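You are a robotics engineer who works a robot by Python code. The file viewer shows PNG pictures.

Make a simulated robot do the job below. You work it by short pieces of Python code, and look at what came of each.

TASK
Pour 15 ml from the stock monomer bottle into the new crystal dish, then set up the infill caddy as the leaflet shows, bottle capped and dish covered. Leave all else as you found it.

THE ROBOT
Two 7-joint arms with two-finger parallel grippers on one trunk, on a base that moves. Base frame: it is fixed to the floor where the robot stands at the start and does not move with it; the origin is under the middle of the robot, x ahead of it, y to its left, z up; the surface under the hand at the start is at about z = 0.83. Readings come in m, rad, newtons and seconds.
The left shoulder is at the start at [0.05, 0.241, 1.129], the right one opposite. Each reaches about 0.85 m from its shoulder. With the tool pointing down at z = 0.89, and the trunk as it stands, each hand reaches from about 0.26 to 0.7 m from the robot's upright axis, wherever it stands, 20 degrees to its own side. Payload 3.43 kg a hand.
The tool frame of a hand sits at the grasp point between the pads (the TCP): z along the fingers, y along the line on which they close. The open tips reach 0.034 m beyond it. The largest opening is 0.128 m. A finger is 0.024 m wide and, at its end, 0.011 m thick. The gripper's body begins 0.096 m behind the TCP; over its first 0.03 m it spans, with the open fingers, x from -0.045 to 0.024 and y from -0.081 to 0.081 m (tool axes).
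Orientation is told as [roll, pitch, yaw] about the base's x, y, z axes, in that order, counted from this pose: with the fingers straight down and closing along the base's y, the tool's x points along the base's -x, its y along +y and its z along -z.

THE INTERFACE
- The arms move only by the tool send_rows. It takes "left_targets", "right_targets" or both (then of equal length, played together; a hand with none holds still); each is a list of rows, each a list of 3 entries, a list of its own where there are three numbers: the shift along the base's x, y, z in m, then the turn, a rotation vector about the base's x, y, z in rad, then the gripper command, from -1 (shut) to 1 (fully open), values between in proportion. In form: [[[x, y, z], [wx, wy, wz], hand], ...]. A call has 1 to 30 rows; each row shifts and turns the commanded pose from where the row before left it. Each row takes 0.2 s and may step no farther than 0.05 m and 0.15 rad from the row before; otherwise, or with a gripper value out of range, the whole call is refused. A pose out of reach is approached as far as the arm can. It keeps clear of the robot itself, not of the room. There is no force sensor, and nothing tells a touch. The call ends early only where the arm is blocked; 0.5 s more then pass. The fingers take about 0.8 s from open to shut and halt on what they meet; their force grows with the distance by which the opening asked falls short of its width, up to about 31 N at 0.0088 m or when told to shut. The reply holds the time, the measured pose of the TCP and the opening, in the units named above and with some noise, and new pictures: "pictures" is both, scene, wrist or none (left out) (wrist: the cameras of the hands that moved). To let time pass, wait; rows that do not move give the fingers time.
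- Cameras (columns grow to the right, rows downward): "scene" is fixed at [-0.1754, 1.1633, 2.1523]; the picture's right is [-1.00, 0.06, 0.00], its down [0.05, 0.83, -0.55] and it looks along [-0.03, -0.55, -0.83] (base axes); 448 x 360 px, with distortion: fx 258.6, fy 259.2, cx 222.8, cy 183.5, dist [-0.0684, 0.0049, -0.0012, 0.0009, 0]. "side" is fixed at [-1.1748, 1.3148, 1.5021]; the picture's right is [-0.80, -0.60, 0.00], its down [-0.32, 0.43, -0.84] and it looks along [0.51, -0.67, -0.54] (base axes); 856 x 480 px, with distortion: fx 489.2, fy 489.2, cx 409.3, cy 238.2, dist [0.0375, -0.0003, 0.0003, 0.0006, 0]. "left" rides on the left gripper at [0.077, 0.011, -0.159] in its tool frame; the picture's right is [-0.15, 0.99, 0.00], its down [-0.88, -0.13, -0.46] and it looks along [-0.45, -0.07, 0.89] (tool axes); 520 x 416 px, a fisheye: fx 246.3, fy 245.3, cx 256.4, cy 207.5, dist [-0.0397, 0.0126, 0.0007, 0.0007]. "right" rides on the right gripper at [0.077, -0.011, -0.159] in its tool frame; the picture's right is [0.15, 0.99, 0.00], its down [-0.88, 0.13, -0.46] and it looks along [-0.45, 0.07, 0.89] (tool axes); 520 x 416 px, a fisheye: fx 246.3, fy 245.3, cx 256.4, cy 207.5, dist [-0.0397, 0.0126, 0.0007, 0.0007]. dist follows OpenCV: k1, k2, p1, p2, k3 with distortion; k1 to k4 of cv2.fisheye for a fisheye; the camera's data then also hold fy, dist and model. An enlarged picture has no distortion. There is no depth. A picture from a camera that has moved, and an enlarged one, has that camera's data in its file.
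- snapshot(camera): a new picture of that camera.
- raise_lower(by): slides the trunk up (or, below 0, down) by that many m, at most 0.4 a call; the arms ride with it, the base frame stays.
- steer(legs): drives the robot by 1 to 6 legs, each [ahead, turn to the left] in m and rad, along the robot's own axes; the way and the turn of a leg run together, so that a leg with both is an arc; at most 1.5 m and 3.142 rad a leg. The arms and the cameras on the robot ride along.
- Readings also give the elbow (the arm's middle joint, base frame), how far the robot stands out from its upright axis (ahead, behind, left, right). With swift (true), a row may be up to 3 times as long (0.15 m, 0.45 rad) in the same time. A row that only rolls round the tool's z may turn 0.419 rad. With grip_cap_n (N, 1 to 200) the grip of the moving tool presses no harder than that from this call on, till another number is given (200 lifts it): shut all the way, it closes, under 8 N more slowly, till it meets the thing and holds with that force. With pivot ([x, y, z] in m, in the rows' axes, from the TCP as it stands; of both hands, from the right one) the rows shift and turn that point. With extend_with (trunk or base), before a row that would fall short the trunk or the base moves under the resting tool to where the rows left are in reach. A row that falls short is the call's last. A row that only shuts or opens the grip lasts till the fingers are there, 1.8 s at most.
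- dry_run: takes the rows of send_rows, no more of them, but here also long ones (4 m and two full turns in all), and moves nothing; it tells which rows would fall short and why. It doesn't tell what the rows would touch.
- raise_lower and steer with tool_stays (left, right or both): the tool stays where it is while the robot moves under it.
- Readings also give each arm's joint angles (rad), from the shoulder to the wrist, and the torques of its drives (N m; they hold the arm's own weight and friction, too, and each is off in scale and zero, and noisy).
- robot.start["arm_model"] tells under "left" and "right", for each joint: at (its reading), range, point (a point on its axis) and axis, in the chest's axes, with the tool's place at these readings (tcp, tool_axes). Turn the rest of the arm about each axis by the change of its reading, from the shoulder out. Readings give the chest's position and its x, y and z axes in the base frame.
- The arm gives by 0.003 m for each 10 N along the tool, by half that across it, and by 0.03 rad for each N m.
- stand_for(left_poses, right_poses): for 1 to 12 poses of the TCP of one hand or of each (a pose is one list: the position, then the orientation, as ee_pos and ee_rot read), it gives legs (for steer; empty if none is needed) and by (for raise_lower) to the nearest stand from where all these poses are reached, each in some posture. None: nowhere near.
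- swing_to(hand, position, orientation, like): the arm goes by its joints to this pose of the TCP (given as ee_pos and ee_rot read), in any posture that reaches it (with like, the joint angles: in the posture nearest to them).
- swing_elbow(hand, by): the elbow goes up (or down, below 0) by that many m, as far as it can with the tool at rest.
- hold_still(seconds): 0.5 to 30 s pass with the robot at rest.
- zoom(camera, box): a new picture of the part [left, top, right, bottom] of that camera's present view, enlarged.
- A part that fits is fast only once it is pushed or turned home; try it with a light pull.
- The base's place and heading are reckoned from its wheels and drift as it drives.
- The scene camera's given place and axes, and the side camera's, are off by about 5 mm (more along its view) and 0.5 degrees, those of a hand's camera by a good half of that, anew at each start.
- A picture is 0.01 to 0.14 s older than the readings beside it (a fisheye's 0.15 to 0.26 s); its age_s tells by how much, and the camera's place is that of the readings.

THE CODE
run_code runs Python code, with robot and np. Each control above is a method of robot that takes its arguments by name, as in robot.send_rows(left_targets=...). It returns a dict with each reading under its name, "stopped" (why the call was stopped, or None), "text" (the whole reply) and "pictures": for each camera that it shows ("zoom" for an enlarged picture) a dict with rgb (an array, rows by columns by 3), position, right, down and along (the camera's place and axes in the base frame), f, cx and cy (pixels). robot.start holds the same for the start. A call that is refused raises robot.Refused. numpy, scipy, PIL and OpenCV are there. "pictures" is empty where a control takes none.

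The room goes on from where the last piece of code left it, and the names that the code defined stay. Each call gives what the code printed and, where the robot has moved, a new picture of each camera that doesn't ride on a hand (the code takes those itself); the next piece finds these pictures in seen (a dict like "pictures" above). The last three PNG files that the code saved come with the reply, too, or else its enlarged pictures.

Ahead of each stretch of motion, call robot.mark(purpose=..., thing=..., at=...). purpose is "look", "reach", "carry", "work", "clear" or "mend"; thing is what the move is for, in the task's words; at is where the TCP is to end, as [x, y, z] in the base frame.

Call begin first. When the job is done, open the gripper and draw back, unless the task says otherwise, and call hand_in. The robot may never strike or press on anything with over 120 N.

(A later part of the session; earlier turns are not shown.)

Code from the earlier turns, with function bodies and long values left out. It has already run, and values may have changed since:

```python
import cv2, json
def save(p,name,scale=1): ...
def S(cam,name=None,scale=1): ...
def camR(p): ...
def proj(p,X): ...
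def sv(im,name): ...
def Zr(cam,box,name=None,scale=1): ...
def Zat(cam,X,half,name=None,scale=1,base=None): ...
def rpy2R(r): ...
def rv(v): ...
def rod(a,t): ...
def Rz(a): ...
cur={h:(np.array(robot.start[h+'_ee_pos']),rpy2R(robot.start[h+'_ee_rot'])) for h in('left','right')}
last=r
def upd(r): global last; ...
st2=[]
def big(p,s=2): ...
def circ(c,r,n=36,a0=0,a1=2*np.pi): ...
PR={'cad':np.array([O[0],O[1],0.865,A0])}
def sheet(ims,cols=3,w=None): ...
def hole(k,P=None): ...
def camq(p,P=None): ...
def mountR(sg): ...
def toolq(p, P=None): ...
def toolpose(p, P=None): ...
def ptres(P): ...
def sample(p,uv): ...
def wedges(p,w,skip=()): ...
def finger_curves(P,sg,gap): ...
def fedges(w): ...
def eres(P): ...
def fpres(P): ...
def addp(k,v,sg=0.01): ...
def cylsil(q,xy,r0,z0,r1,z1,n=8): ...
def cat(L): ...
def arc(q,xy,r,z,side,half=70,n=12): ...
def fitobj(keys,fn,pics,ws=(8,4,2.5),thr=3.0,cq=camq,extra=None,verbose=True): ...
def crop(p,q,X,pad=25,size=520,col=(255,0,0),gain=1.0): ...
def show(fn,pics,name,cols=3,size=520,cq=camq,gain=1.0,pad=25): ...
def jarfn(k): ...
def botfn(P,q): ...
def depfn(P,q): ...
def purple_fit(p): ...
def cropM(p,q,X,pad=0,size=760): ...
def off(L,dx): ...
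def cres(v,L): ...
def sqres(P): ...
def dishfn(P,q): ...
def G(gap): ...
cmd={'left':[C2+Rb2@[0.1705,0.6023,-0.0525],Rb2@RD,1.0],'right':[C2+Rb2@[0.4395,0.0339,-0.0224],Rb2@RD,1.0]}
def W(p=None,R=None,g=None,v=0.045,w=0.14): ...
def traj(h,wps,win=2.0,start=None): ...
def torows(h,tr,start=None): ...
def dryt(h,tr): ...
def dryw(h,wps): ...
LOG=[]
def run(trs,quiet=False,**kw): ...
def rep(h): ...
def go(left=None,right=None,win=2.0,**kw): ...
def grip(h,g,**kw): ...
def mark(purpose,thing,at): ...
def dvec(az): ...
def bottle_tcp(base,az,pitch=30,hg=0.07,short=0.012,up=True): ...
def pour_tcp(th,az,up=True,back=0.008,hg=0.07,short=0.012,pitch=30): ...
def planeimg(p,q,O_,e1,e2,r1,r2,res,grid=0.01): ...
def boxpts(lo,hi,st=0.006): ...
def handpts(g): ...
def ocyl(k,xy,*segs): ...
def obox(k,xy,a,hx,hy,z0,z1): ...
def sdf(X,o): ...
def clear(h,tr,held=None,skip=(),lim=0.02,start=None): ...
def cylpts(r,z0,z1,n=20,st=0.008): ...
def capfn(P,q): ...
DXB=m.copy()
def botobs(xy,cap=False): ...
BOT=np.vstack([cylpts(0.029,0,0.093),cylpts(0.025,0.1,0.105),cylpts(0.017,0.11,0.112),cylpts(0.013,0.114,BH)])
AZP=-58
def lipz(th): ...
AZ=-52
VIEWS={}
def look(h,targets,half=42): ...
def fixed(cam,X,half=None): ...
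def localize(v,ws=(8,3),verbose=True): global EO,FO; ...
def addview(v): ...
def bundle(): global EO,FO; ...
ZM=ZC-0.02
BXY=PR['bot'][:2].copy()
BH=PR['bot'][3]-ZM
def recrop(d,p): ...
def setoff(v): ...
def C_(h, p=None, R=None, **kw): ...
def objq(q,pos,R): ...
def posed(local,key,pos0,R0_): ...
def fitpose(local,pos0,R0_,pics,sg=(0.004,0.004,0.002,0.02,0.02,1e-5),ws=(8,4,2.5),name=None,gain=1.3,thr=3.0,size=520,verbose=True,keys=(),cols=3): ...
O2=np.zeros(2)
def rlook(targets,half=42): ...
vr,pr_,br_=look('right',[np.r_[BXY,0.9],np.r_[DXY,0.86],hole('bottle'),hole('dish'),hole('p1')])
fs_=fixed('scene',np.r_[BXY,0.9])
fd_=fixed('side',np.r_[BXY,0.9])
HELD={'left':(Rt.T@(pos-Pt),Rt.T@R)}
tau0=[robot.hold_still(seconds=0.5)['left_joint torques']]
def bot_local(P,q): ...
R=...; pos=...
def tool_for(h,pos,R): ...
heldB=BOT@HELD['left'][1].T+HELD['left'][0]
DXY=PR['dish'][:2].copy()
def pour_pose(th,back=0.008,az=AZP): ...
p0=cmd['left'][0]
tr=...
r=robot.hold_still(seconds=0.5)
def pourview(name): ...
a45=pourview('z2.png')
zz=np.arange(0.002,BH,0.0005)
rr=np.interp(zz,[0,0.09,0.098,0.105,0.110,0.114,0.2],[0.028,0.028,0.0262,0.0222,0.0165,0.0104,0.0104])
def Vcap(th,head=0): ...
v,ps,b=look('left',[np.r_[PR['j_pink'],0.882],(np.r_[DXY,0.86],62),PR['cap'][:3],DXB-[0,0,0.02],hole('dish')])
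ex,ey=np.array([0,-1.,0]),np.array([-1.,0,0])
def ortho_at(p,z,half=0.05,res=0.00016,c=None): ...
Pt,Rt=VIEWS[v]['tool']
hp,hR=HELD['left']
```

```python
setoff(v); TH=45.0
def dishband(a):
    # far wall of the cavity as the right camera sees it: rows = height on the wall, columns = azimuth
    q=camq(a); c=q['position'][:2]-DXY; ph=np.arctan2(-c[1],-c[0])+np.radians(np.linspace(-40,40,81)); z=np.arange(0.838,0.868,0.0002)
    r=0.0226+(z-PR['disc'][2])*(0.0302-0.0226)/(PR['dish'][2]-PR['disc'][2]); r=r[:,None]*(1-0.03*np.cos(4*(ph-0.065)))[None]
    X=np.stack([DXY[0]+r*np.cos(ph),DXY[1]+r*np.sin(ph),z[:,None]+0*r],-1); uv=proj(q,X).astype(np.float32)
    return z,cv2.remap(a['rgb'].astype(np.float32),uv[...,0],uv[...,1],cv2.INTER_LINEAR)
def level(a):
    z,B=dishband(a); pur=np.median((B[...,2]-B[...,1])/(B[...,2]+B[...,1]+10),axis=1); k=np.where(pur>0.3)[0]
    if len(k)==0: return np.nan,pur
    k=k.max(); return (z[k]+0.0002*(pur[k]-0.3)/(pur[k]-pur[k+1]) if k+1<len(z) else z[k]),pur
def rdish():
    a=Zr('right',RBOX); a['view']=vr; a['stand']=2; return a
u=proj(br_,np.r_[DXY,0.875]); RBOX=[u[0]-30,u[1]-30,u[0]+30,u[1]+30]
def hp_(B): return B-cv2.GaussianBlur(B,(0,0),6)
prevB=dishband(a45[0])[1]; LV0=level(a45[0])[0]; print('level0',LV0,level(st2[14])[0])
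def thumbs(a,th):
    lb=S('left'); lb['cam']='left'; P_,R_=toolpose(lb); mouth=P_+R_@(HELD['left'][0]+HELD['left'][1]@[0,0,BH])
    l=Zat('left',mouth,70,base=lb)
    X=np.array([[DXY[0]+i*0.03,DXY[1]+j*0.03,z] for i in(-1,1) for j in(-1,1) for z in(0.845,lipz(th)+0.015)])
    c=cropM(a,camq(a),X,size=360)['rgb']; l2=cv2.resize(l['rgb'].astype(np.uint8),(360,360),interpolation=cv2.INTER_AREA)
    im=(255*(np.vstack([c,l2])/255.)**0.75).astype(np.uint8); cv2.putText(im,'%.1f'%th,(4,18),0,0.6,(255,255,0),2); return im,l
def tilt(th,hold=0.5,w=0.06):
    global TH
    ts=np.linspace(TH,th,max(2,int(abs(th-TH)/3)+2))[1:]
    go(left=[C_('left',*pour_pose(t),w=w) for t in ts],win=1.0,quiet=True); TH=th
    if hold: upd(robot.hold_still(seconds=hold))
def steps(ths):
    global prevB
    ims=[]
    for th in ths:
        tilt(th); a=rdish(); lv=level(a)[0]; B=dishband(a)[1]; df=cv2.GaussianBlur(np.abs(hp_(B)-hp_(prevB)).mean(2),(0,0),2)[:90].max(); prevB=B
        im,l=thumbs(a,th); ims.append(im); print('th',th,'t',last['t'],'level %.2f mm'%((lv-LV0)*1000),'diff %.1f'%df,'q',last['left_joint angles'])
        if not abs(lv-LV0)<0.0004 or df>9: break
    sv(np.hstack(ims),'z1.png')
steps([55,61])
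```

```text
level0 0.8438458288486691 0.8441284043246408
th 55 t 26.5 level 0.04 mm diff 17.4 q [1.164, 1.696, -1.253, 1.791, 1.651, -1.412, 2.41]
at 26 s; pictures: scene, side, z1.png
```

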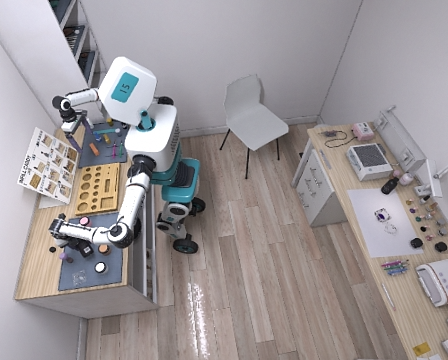

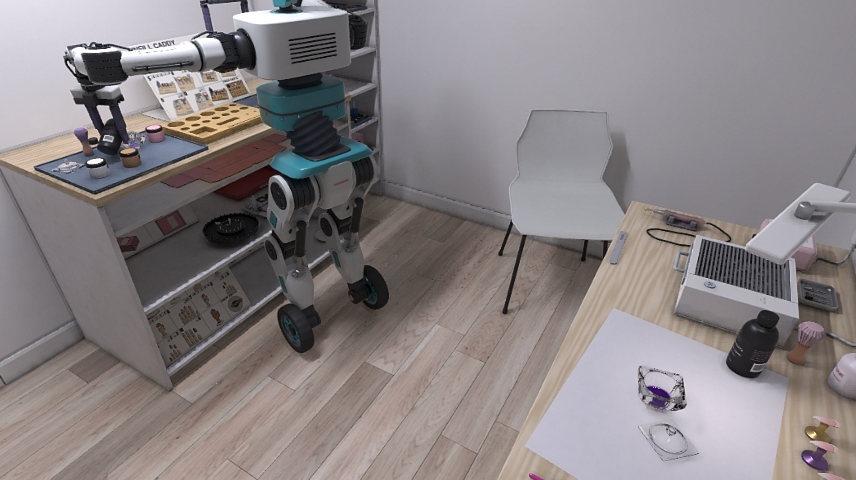

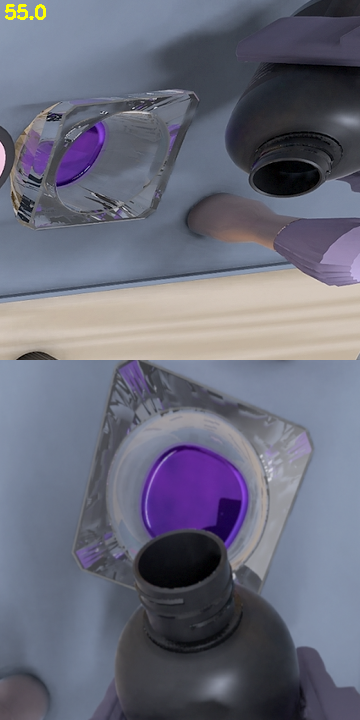

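```python
def steps(ths,lim=7):
    global prevB
    ims=[]
    for th in ths:
        tilt(th); a=rdish(); lv=level(a)[0]; B=dishband(a)[1]; df=cv2.GaussianBlur(np.abs(hp_(B[42:100])-hp_(prevB[42:100])).mean(2),(0,0),2).max(); prevB=B
        im,l=thumbs(a,th); ims.append(im); print('th',th,'t',last['t'],'level %.2f mm'%((lv-LV0)*1000),'diff %.1f'%df,'q',last['left_joint angles'])
        if not abs(lv-LV0)<0.0003 or df>lim: break
    sv(np.hstack(ims),'z1.png')
steps([61,65])
```

```text
th 61 t 27.9 level 0.13 mm diff 2.1 q [1.155, 1.639, -1.234, 1.796, 1.562, -1.503, 2.478]
th 65 t 29.1 level 0.11 mm diff 1.7 q [1.154, 1.6, -1.223, 1.794, 1.51, -1.571, 2.506]
at 29 s; pictures: scene, side, z1.png
```

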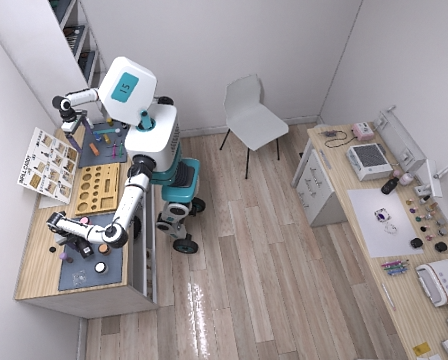

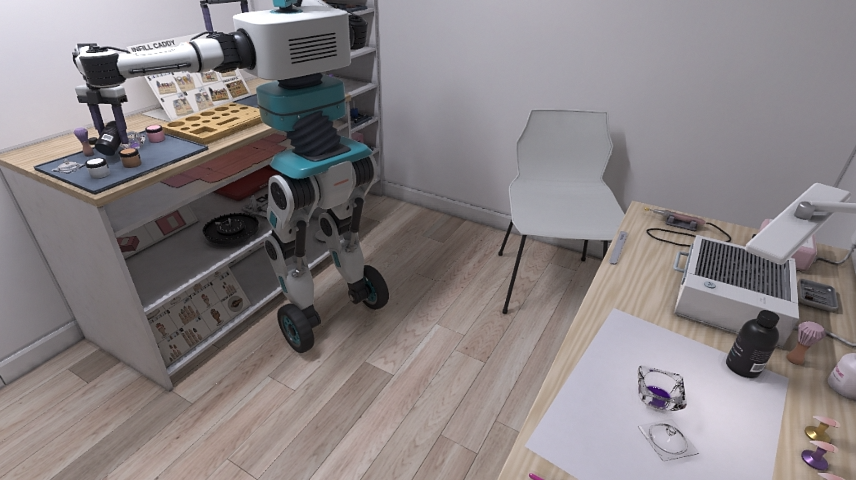

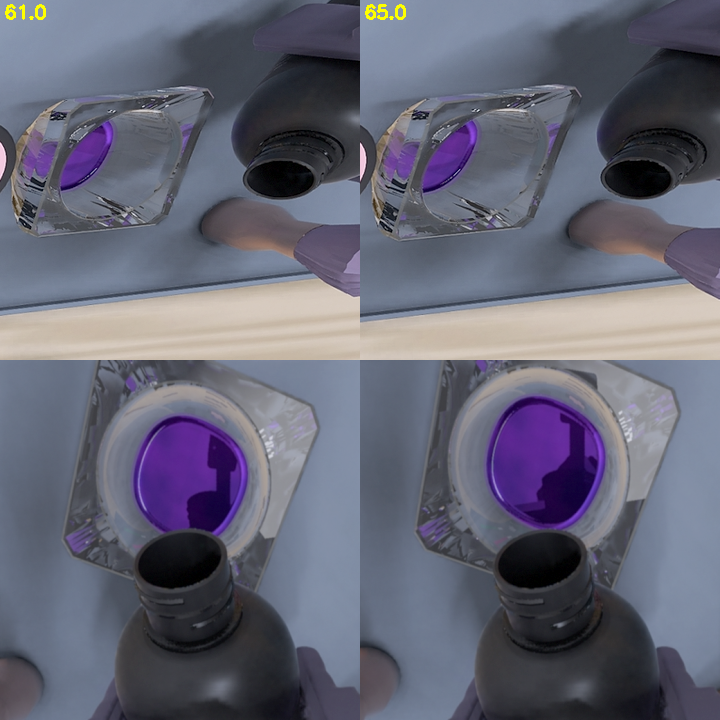

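```python
steps([68,70.3,72.2,73.8],lim=5)
```

```text
th 68 t 30.2 level 0.13 mm diff 1.4 q [1.155, 1.567, -1.216, 1.791, 1.47, -1.625, 2.534]
th 70.3 t 31.4 level 0.10 mm diff 1.7 q [1.155, 1.545, -1.215, 1.787, 1.443, -1.662, 2.55]
th 72.2 t 32.8 level 0.07 mm diff 1.6 q [1.157, 1.517, -1.213, 1.78, 1.417, -1.705, 2.564]
th 73.8 t 34.3 level 0.05 mm diff 1.5 q [1.157, 1.503, -1.215, 1.782, 1.4, -1.728, 2.576]
at 34 s; pictures: scene, side, z1.png
```

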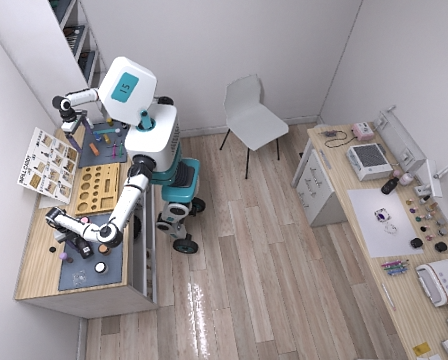

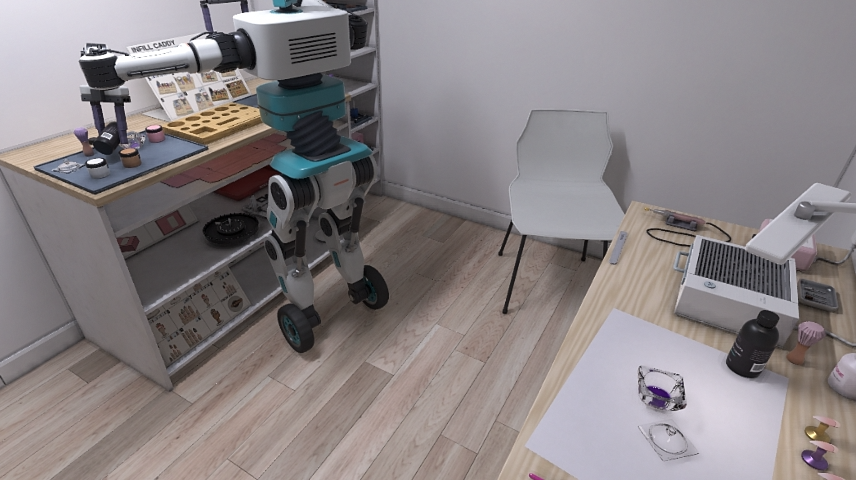

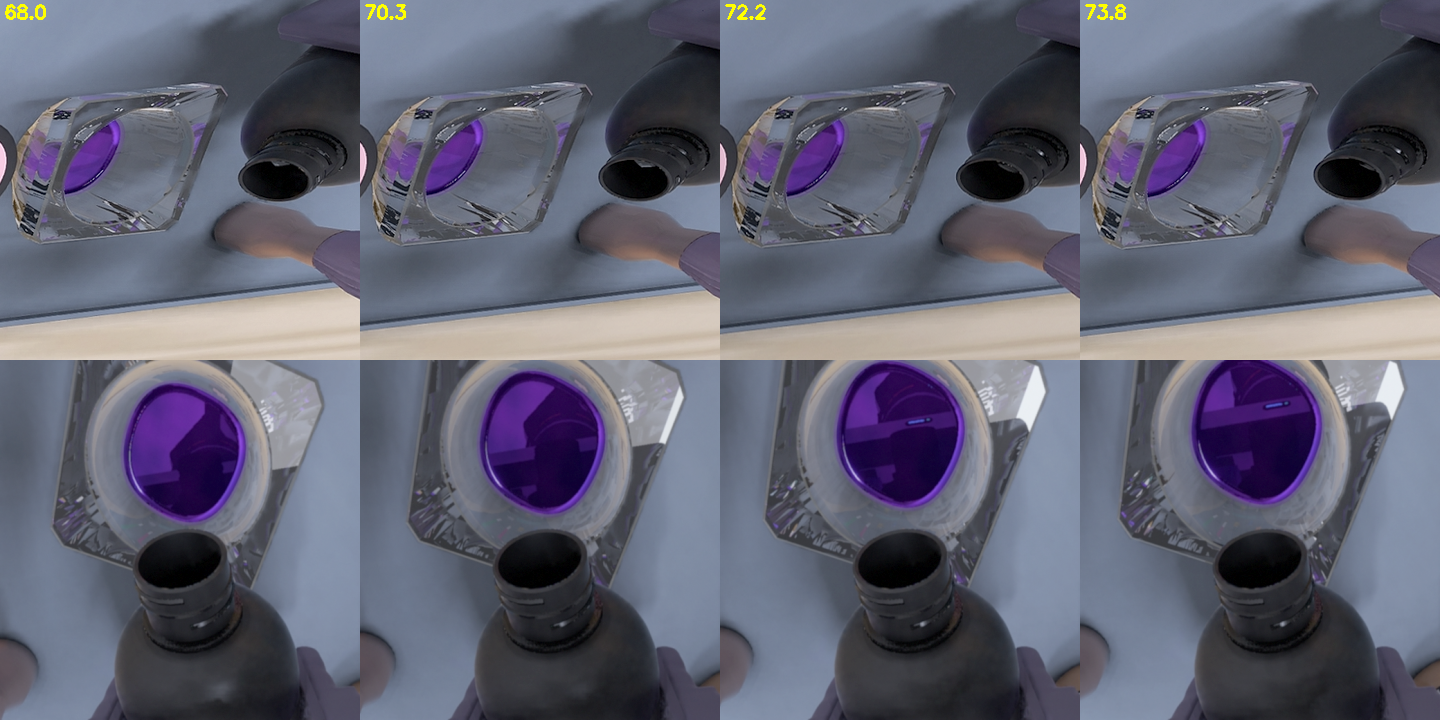

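```python
steps([75.2,76.5,77.7,78.9,80.1],lim=5)
```

```text
th 75.2 t 35.3 level 0.09 mm diff 2.0 q [1.157, 1.491, -1.215, 1.78, 1.386, -1.745, 2.583]
th 76.5 t 36.7 level 0.09 mm diff 2.1 q [1.159, 1.47, -1.215, 1.775, 1.365, -1.777, 2.595]
th 77.7 t 37.8 level 0.14 mm diff 1.5 q [1.162, 1.454, -1.215, 1.766, 1.354, -1.799, 2.599]
th 78.9 t 39.0 level 0.05 mm diff 1.7 q [1.162, 1.442, -1.216, 1.766, 1.342, -1.819, 2.608]
th 80.1 t 40.3 level 0.06 mm diff 1.4 q [1.164, 1.426, -1.22, 1.765, 1.325, -1.841, 2.618]
at 41 s; pictures: scene, side, z1.png
```

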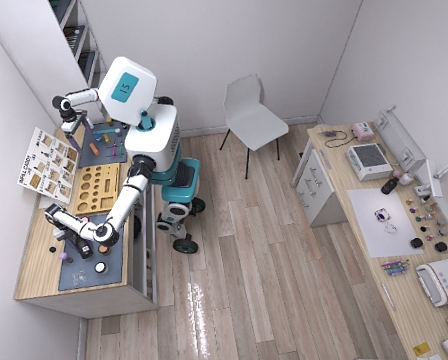

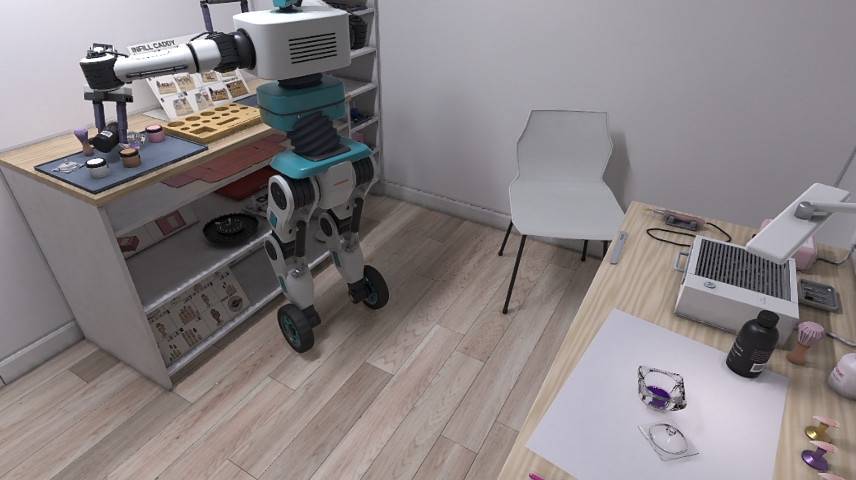

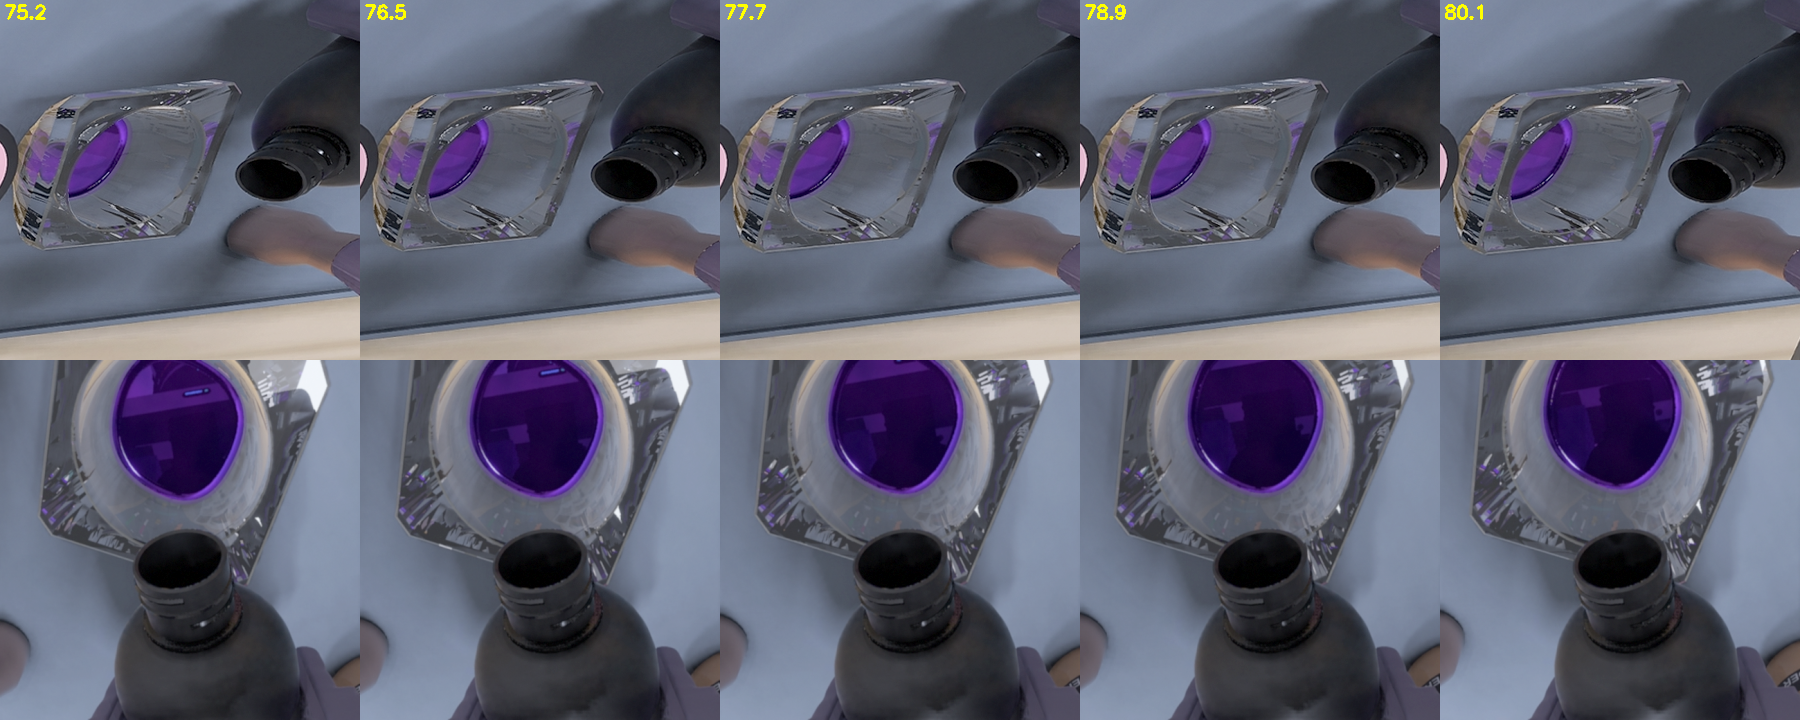

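```python
lb=S('left'); lb['cam']='left'; P_,R_=toolpose(lb); mouth=P_+R_@(HELD['left'][0]+HELD['left'][1]@[0,0,BH])
m=Zat('left',mouth,36,base=lb); d_=Zat('left',np.r_[DXY,0.85],50,base=lb); a=rdish(); s_=fixed('side',np.r_[DXY,0.87],40)
g=lambda im,e:(255*(im/255.)**e).astype(np.uint8)
X=np.array([[DXY[0]+i*0.03,DXY[1]+j*0.03,z] for i in(-1,1) for j in(-1,1) for z in(0.845,0.92)])
sv(sheet([g(m['rgb'],0.45),g(d_['rgb'],0.7),g(cropM(a,camq(a),X,size=520)['rgb'],0.6),g(cropM(s_,camq(s_),X,size=520)['rgb'],0.8)],2),'z1.png')
print([ (l['t'],l['left_joint torques'][4:]) for l in LOG[-12:]])
```

```text
[(26.0, [-0.02, 0.08, 0.0]), (27.4, [-0.04, -0.01, -0.02]), (28.6, [-0.13, -0.14, -0.01]), (29.7, [-0.14, -0.18, 0.0]), (30.9, [-0.18, -0.06, -0.01]), (32.3, [-0.08, -0.29, -0.05]), (33.7, [-0.2, -0.31, 0.0]), (34.8, [-0.23, -0.35, 0.0]), (36.1, [-0.23, -0.38, 0.0]), (37.3, [-0.24, -0.4, 0.01]), (38.5, [-0.24, -0.36, -0.02]), (39.8, [-0.15, -0.37, -0.03])]
at 41 s; pictures: z1.png
```

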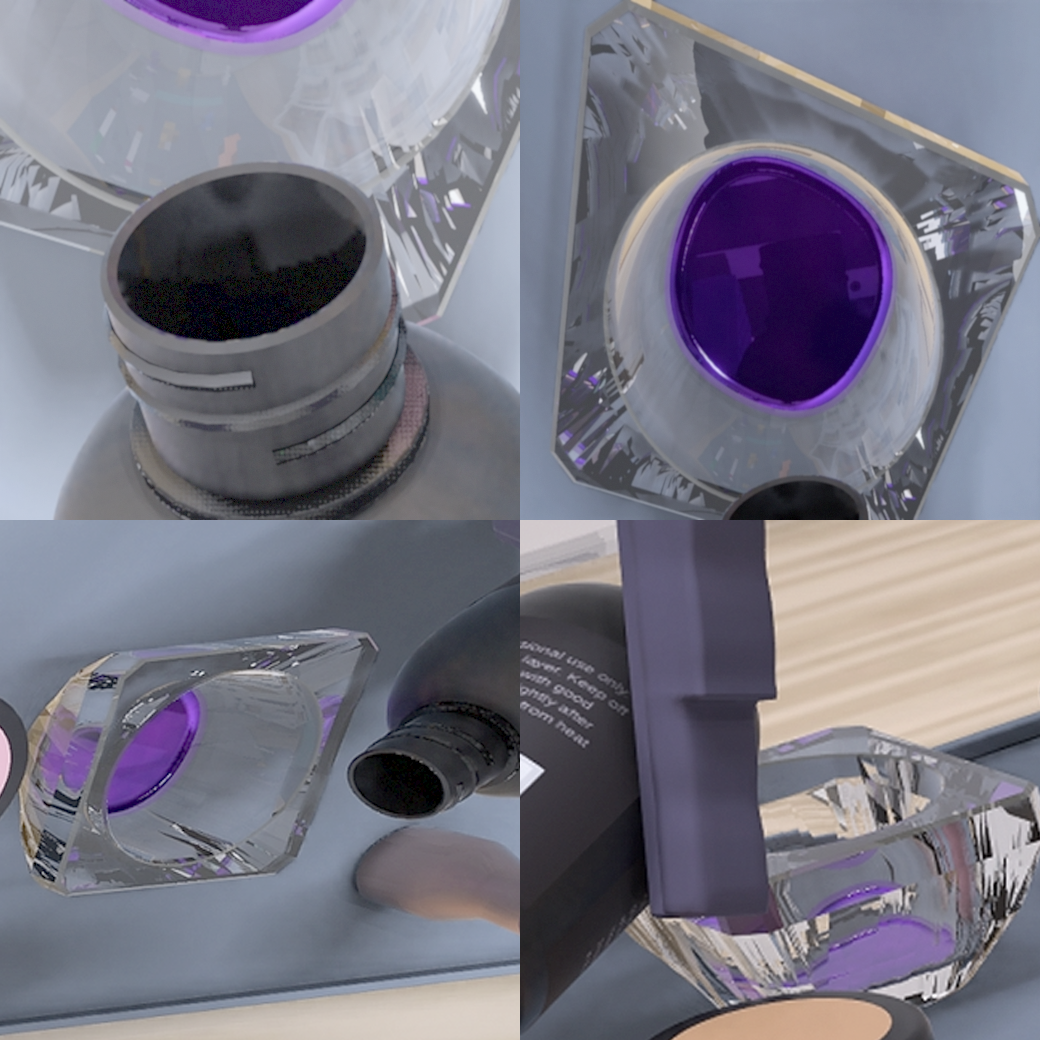

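```python
print(dryw('left',[C_('left',*pour_pose(t)) for t in(85,90,95,100)]))
steps([81.3,82.5,83.7,84.9,86.1],lim=5)
```

```text
every row is in reach
th 81.3 t 42.1 level 0.07 mm diff 1.6 q [1.166, 1.419, -1.218, 1.758, 1.319, -1.855, 2.616]
th 82.5 t 43.4 level 0.06 mm diff 1.8 q [1.168, 1.398, -1.222, 1.751, 1.304, -1.883, 2.623]
th 83.7 t 44.8 level 0.09 mm diff 1.6 q [1.169, 1.382, -1.225, 1.745, 1.288, -1.904, 2.628]
th 84.9 t 46.0 level 0.12 mm diff 1.8 q [1.171, 1.375, -1.227, 1.747, 1.279, -1.92, 2.635]
th 86.1 t 47.5 level 0.05 mm diff 1.4 q [1.171, 1.36, -1.23, 1.74, 1.265, -1.939, 2.641]
at 48 s; pictures: scene, side, z1.png
```

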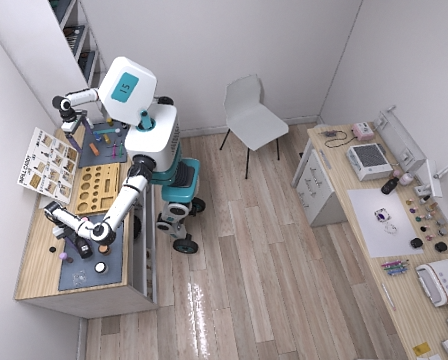

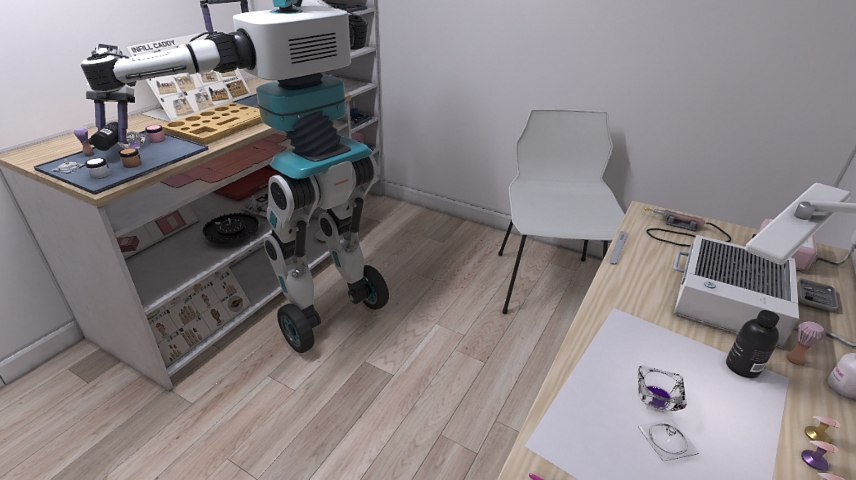

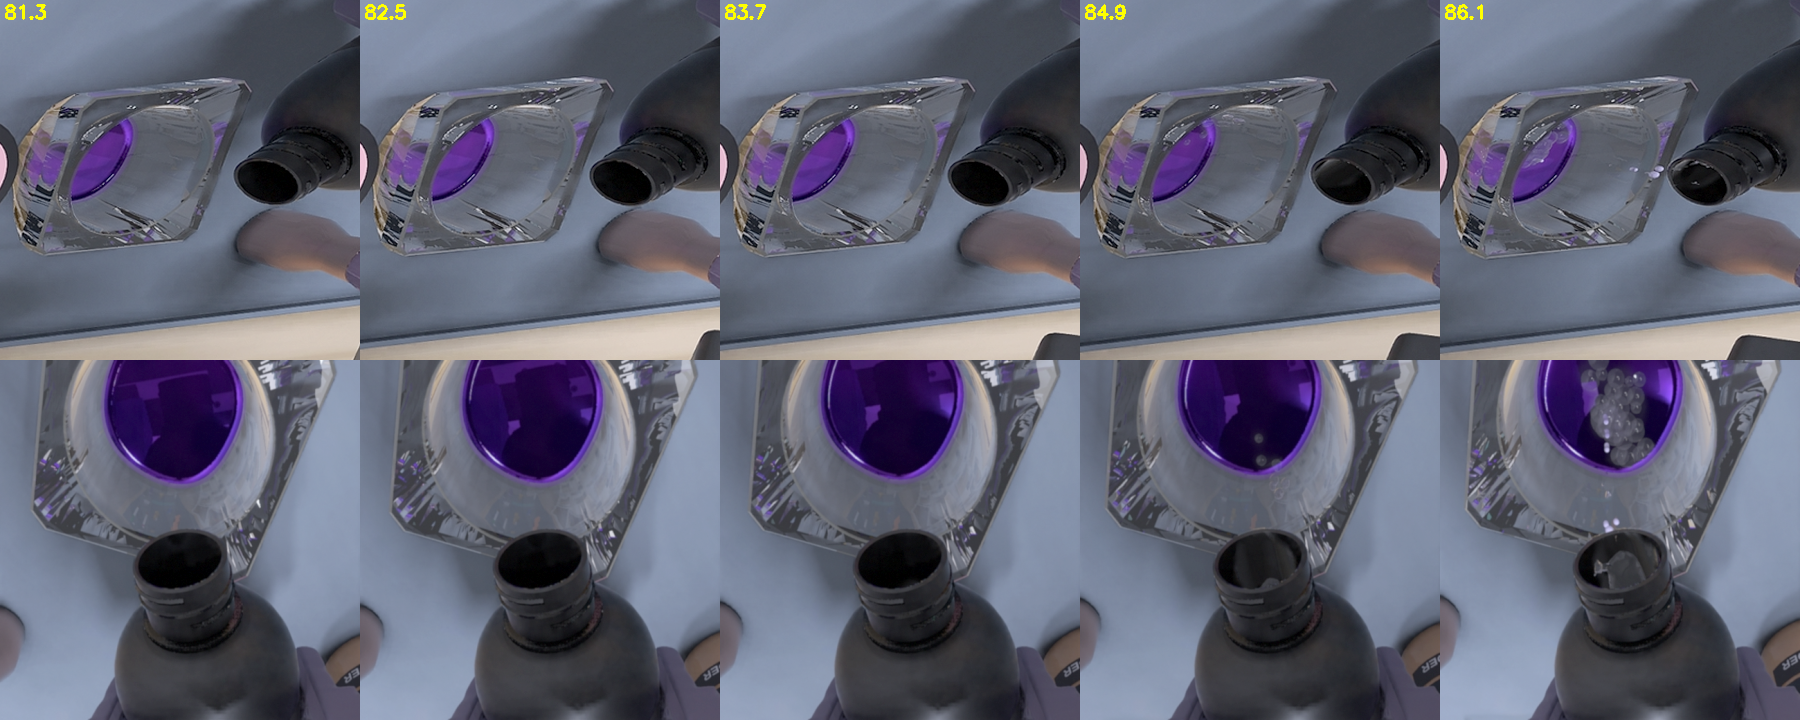

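```python
u=proj(lb,np.r_[DXY,0.85]); lb=S('left'); lb['cam']='left'
d_=Zat('left',np.r_[DXY,0.855],56,base=lb); a=rdish()
X=np.array([[DXY[0]+i*0.03,DXY[1]+j*0.03,z] for i in(-1,1) for j in(-1,1) for z in(0.845,0.905)])
sv(sheet([g(big(d_,1.4),0.75),g(cropM(a,camq(a),X,size=728)['rgb'],0.75)],2),'z1.png')
```

```text
at 50 s; pictures: z1.png
```

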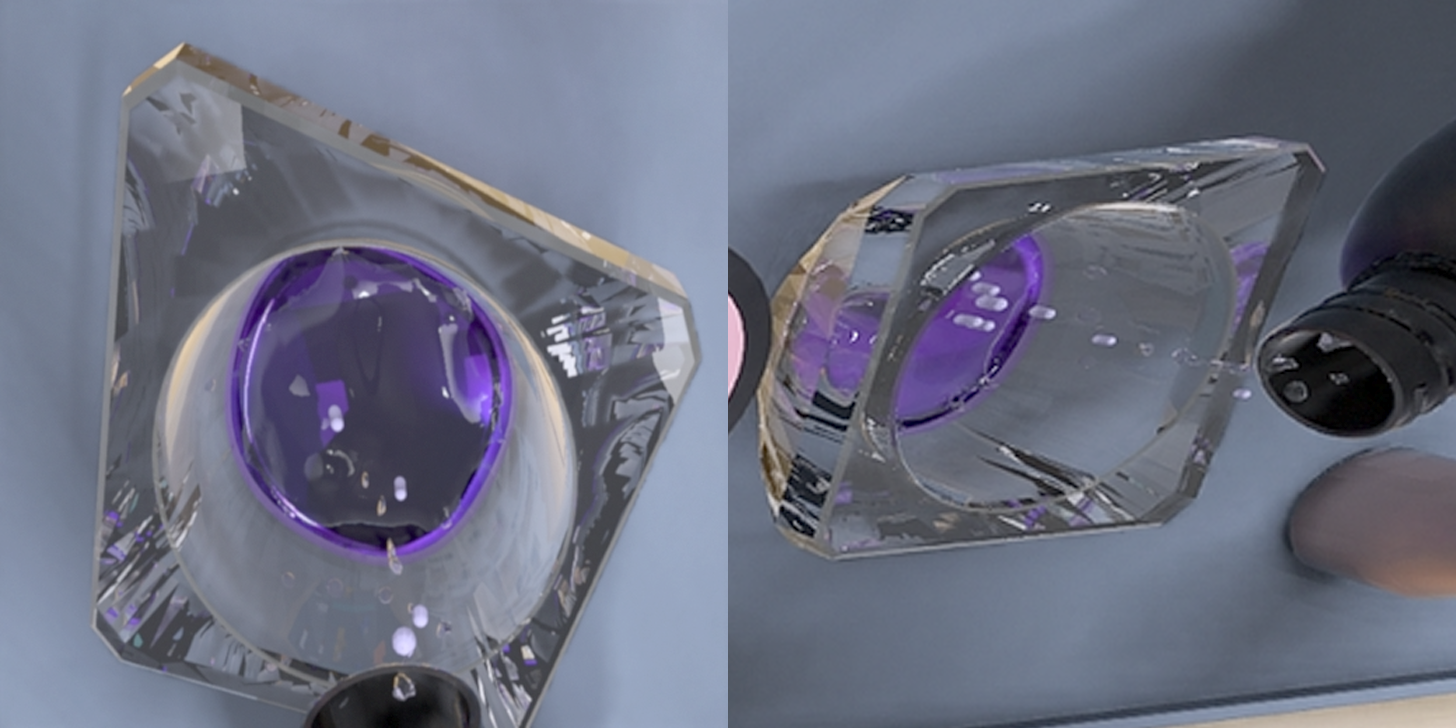

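```python
tilt(83.0,hold=0); t_stop=last['t']; upd(robot.hold_still(seconds=2.0)); print(t_stop,last['t'])
def dishpics(name):
    lb=S('left'); lb['cam']='left'
    d_=Zat('left',np.r_[DXY,0.85],42,base=lb); a=rdish(); a2=Zat('right',np.r_[DXY,0.86],18,base=br_); a2['view']=vr; a2['stand']=2; s_=fixed('side',np.r_[DXY,0.86],36)
    X=np.array([[DXY[0]+i*0.03,DXY[1]+j*0.03,z] for i in(-1,1) for j in(-1,1) for z in(0.845,0.872)])
    sv(sheet([g(big(d_,1.4),0.75),g(cropM(a2,camq(a2),X,size=728)['rgb'],0.75),g(cropM(s_,camq(s_),X+[0,0,-0.005],size=728)['rgb'],0.9)],3),name)
    return dict(lb=lb,l=d_,r=a,r2=a2,s=s_)
M1=dishpics('z1.png'); print(M1['r2']['f'],level(M1['r'])[0]-LV0)
```

```text
52.9 54.9
1538.8 -0.002617557344108068
at 55 s; pictures: scene, side
```

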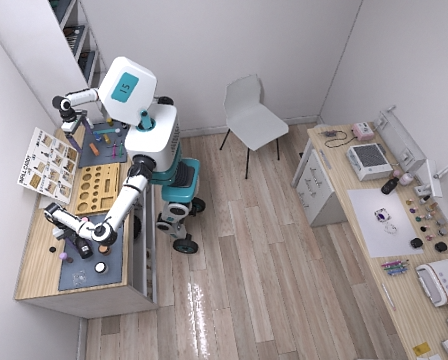

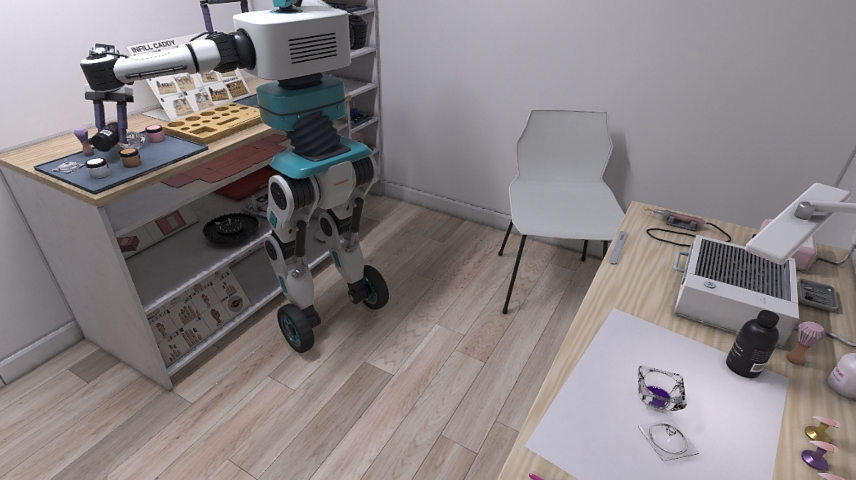

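```python
XB=np.array([[DXY[0]+i*0.03,DXY[1]+j*0.03,z] for i in(-1,1) for j in(-1,1) for z in(0.845,0.872)])
def dishsheet(M,name):
    sv(sheet([g(big(M['l'],1.4),0.75),g(cropM(M['r2'],camq(M['r2']),XB,size=728)['rgb'],0.75),g(cropM(M['s'],camq(M['s']),XB+[0,0,-0.005],size=728)['rgb'],0.9),g(cropM(s_,camq(s_),XB+[0,0,-0.005],size=728)['rgb'],0.9)],2),name)
dishsheet(M1,'z2.png')
```

```text
at 55 s; pictures: z2.png
```

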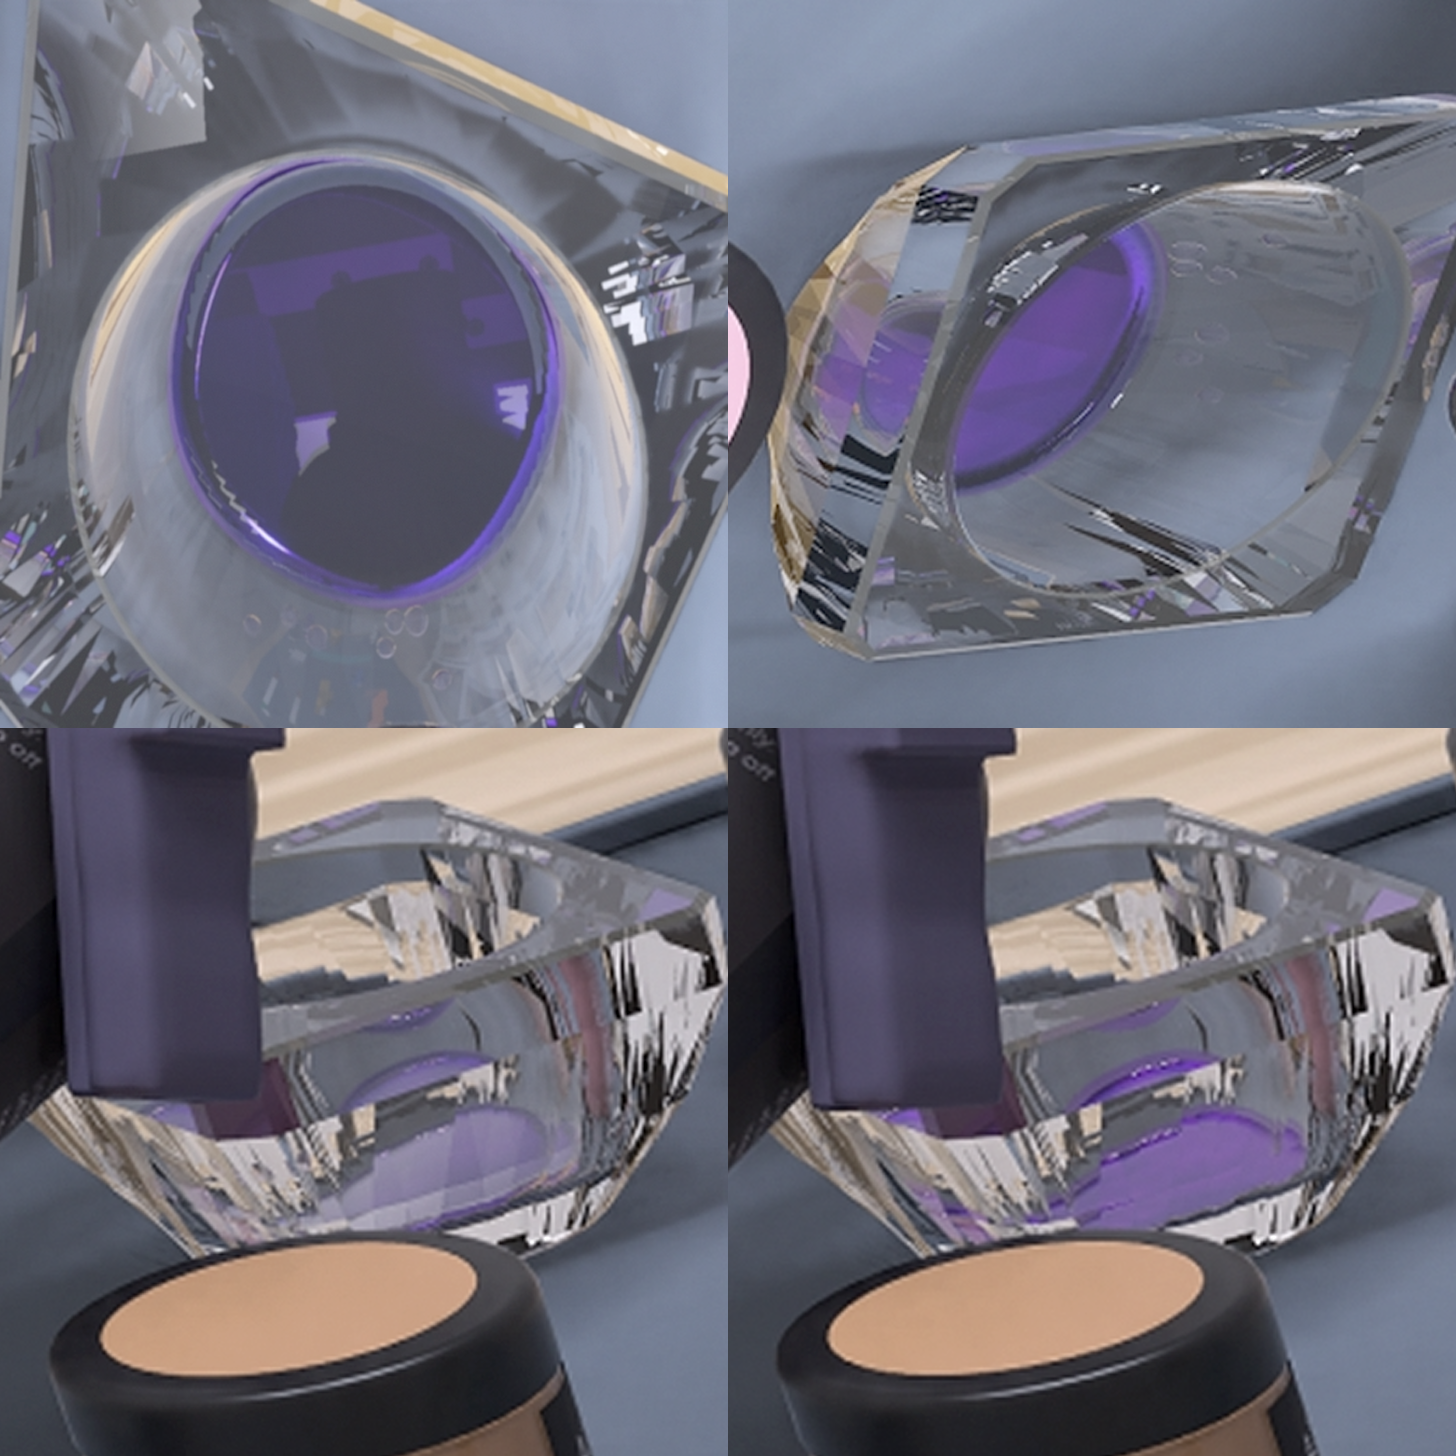

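```python
def wallr(z,ph): return (0.0226+(z-PR['disc'][2])*(0.0302-0.0226)/(PR['dish'][2]-PR['disc'][2]))*(1-0.03*np.cos(4*(ph-0.065)))
def unwrap(a,q=None,half=60,z0=0.838,z1=0.862,res=0.00006,n=700):
    q=q or camq(a); c=q['position'][:2]-DXY; ph=(np.arctan2(-c[1],-c[0])+np.radians(np.linspace(-half,half,n)))[None]; z=np.arange(z1,z0,-res)[:,None]
    r=wallr(z,ph); X=np.stack([DXY[0]+r*np.cos(ph),DXY[1]+r*np.sin(ph),z+0*r],-1); uv=proj(q,X).astype(np.float32)
    im=cv2.remap(a['rgb'].astype(np.float32),uv[...,0],uv[...,1],cv2.INTER_CUBIC); raw=im.copy()
    lo,hi=np.percentile(im,1),np.percentile(im,99.5); im=np.clip((im-lo)/(hi-lo)*255,0,255).astype(np.uint8)
    for zz_ in np.arange(0.838,z1,0.002):
        rr_=int((z1-zz_)/res); cv2.line(im,(0,rr_),(14,rr_),(255,255,0),1); cv2.putText(im,'%.0f'%(zz_*1000),(16,rr_+4),0,0.4,(255,255,0),1)
    return im
v,ps,b=look('left',[(np.r_[DXY,0.85],42),np.r_[PR['j_peach'],0.882],np.r_[PR['j_white'],0.882],PR['cap'][:3]])
Pl,Rl=toolpose(b); print(camq(b)['position'],np.r_[DXY])
lp=ps[0]
sv(sheet([unwrap(a45[0]),unwrap(M1['r2']),unwrap(a),unwrap(lp,half=80)],2),'z1.png')
sv(g(ortho_at(lp,0.846,0.034,0.00007),0.8),'z2.png')
```

```text
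[0.5757 0.5402 1.033 ] [0.5582 0.5951]
at 55 s; pictures: z1.png, z2.png
```

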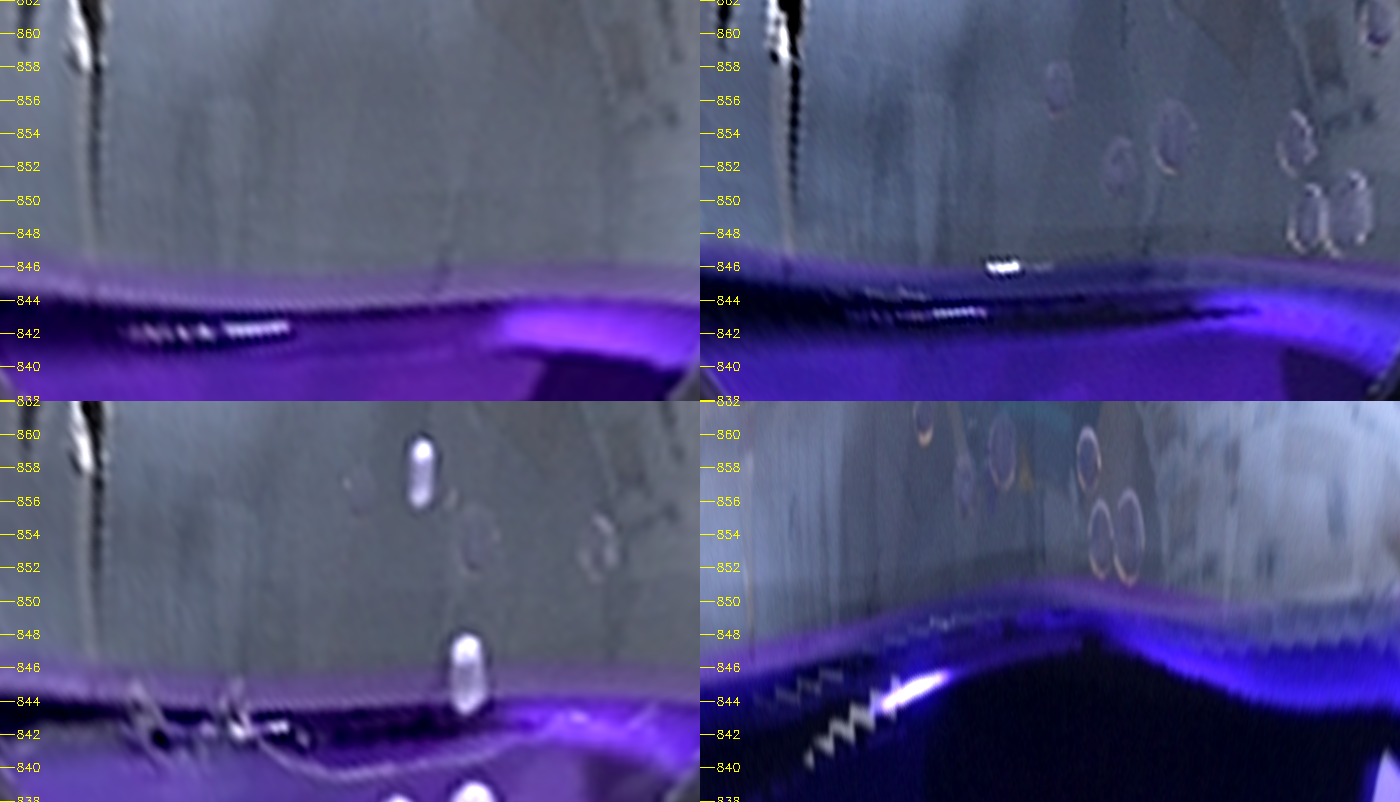

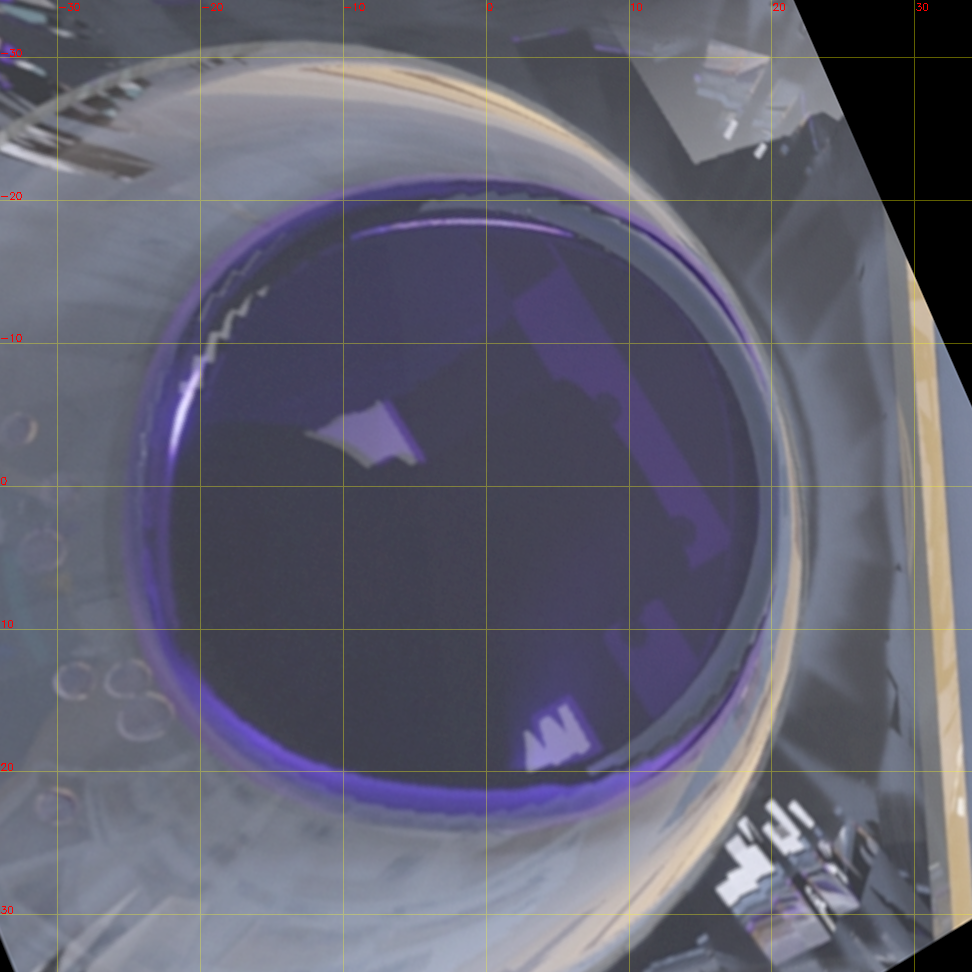

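```python
def tilt_now(): 
    R=cur['left'][1]@HELD['left'][1]; return np.degrees(np.arccos(R[2,2]))
print('first pour tilt', np.degrees(np.arccos((rpy2R(LOG[-2]['left_ee_rot'])@HELD['left'][1])[2,2])), LOG[-2]['t'])
def r2():
    a2=Zat('right',np.r_[DXY,0.86],18,base=br_); a2['view']=vr; a2['stand']=2; return a2
go(left=[C_('left',*pour_pose(86.1),w=0.02),C_('left',*pour_pose(87.15),w=0.005)],win=1.0,quiet=True); TH=87.15
t_on=last['t']-1.2; live=[]; print('on',t_on,last['t'],tilt_now())
while last['t']<t_on+5.6:
    live.append((last['t'],r2())); upd(robot.hold_still(seconds=0.7)); print(last['t'],round(tilt_now(),2))
tilt(83.0,hold=0); print('off',last['t']); upd(robot.hold_still(seconds=2.5))
M2=dishpics('zz.png'); import os; os.remove('zz.png')
dishsheet(M2,'z1.png')
sv(sheet([unwrap(M1['r2']),unwrap(M2['r2']),unwrap(live[len(live)//2][1]),unwrap(live[-1][1])],2),'z2.png')
```

```text
first pour tilt 86.21751908625839 46.8
on 55.599999999999994 56.8 87.42167674353173
57.6 87.36
58.4 87.36
59.3 87.31
60.1 87.31
60.9 87.31
61.7 87.31
off 62.4
at 65 s; pictures: scene, side, z1.png, z2.png
```

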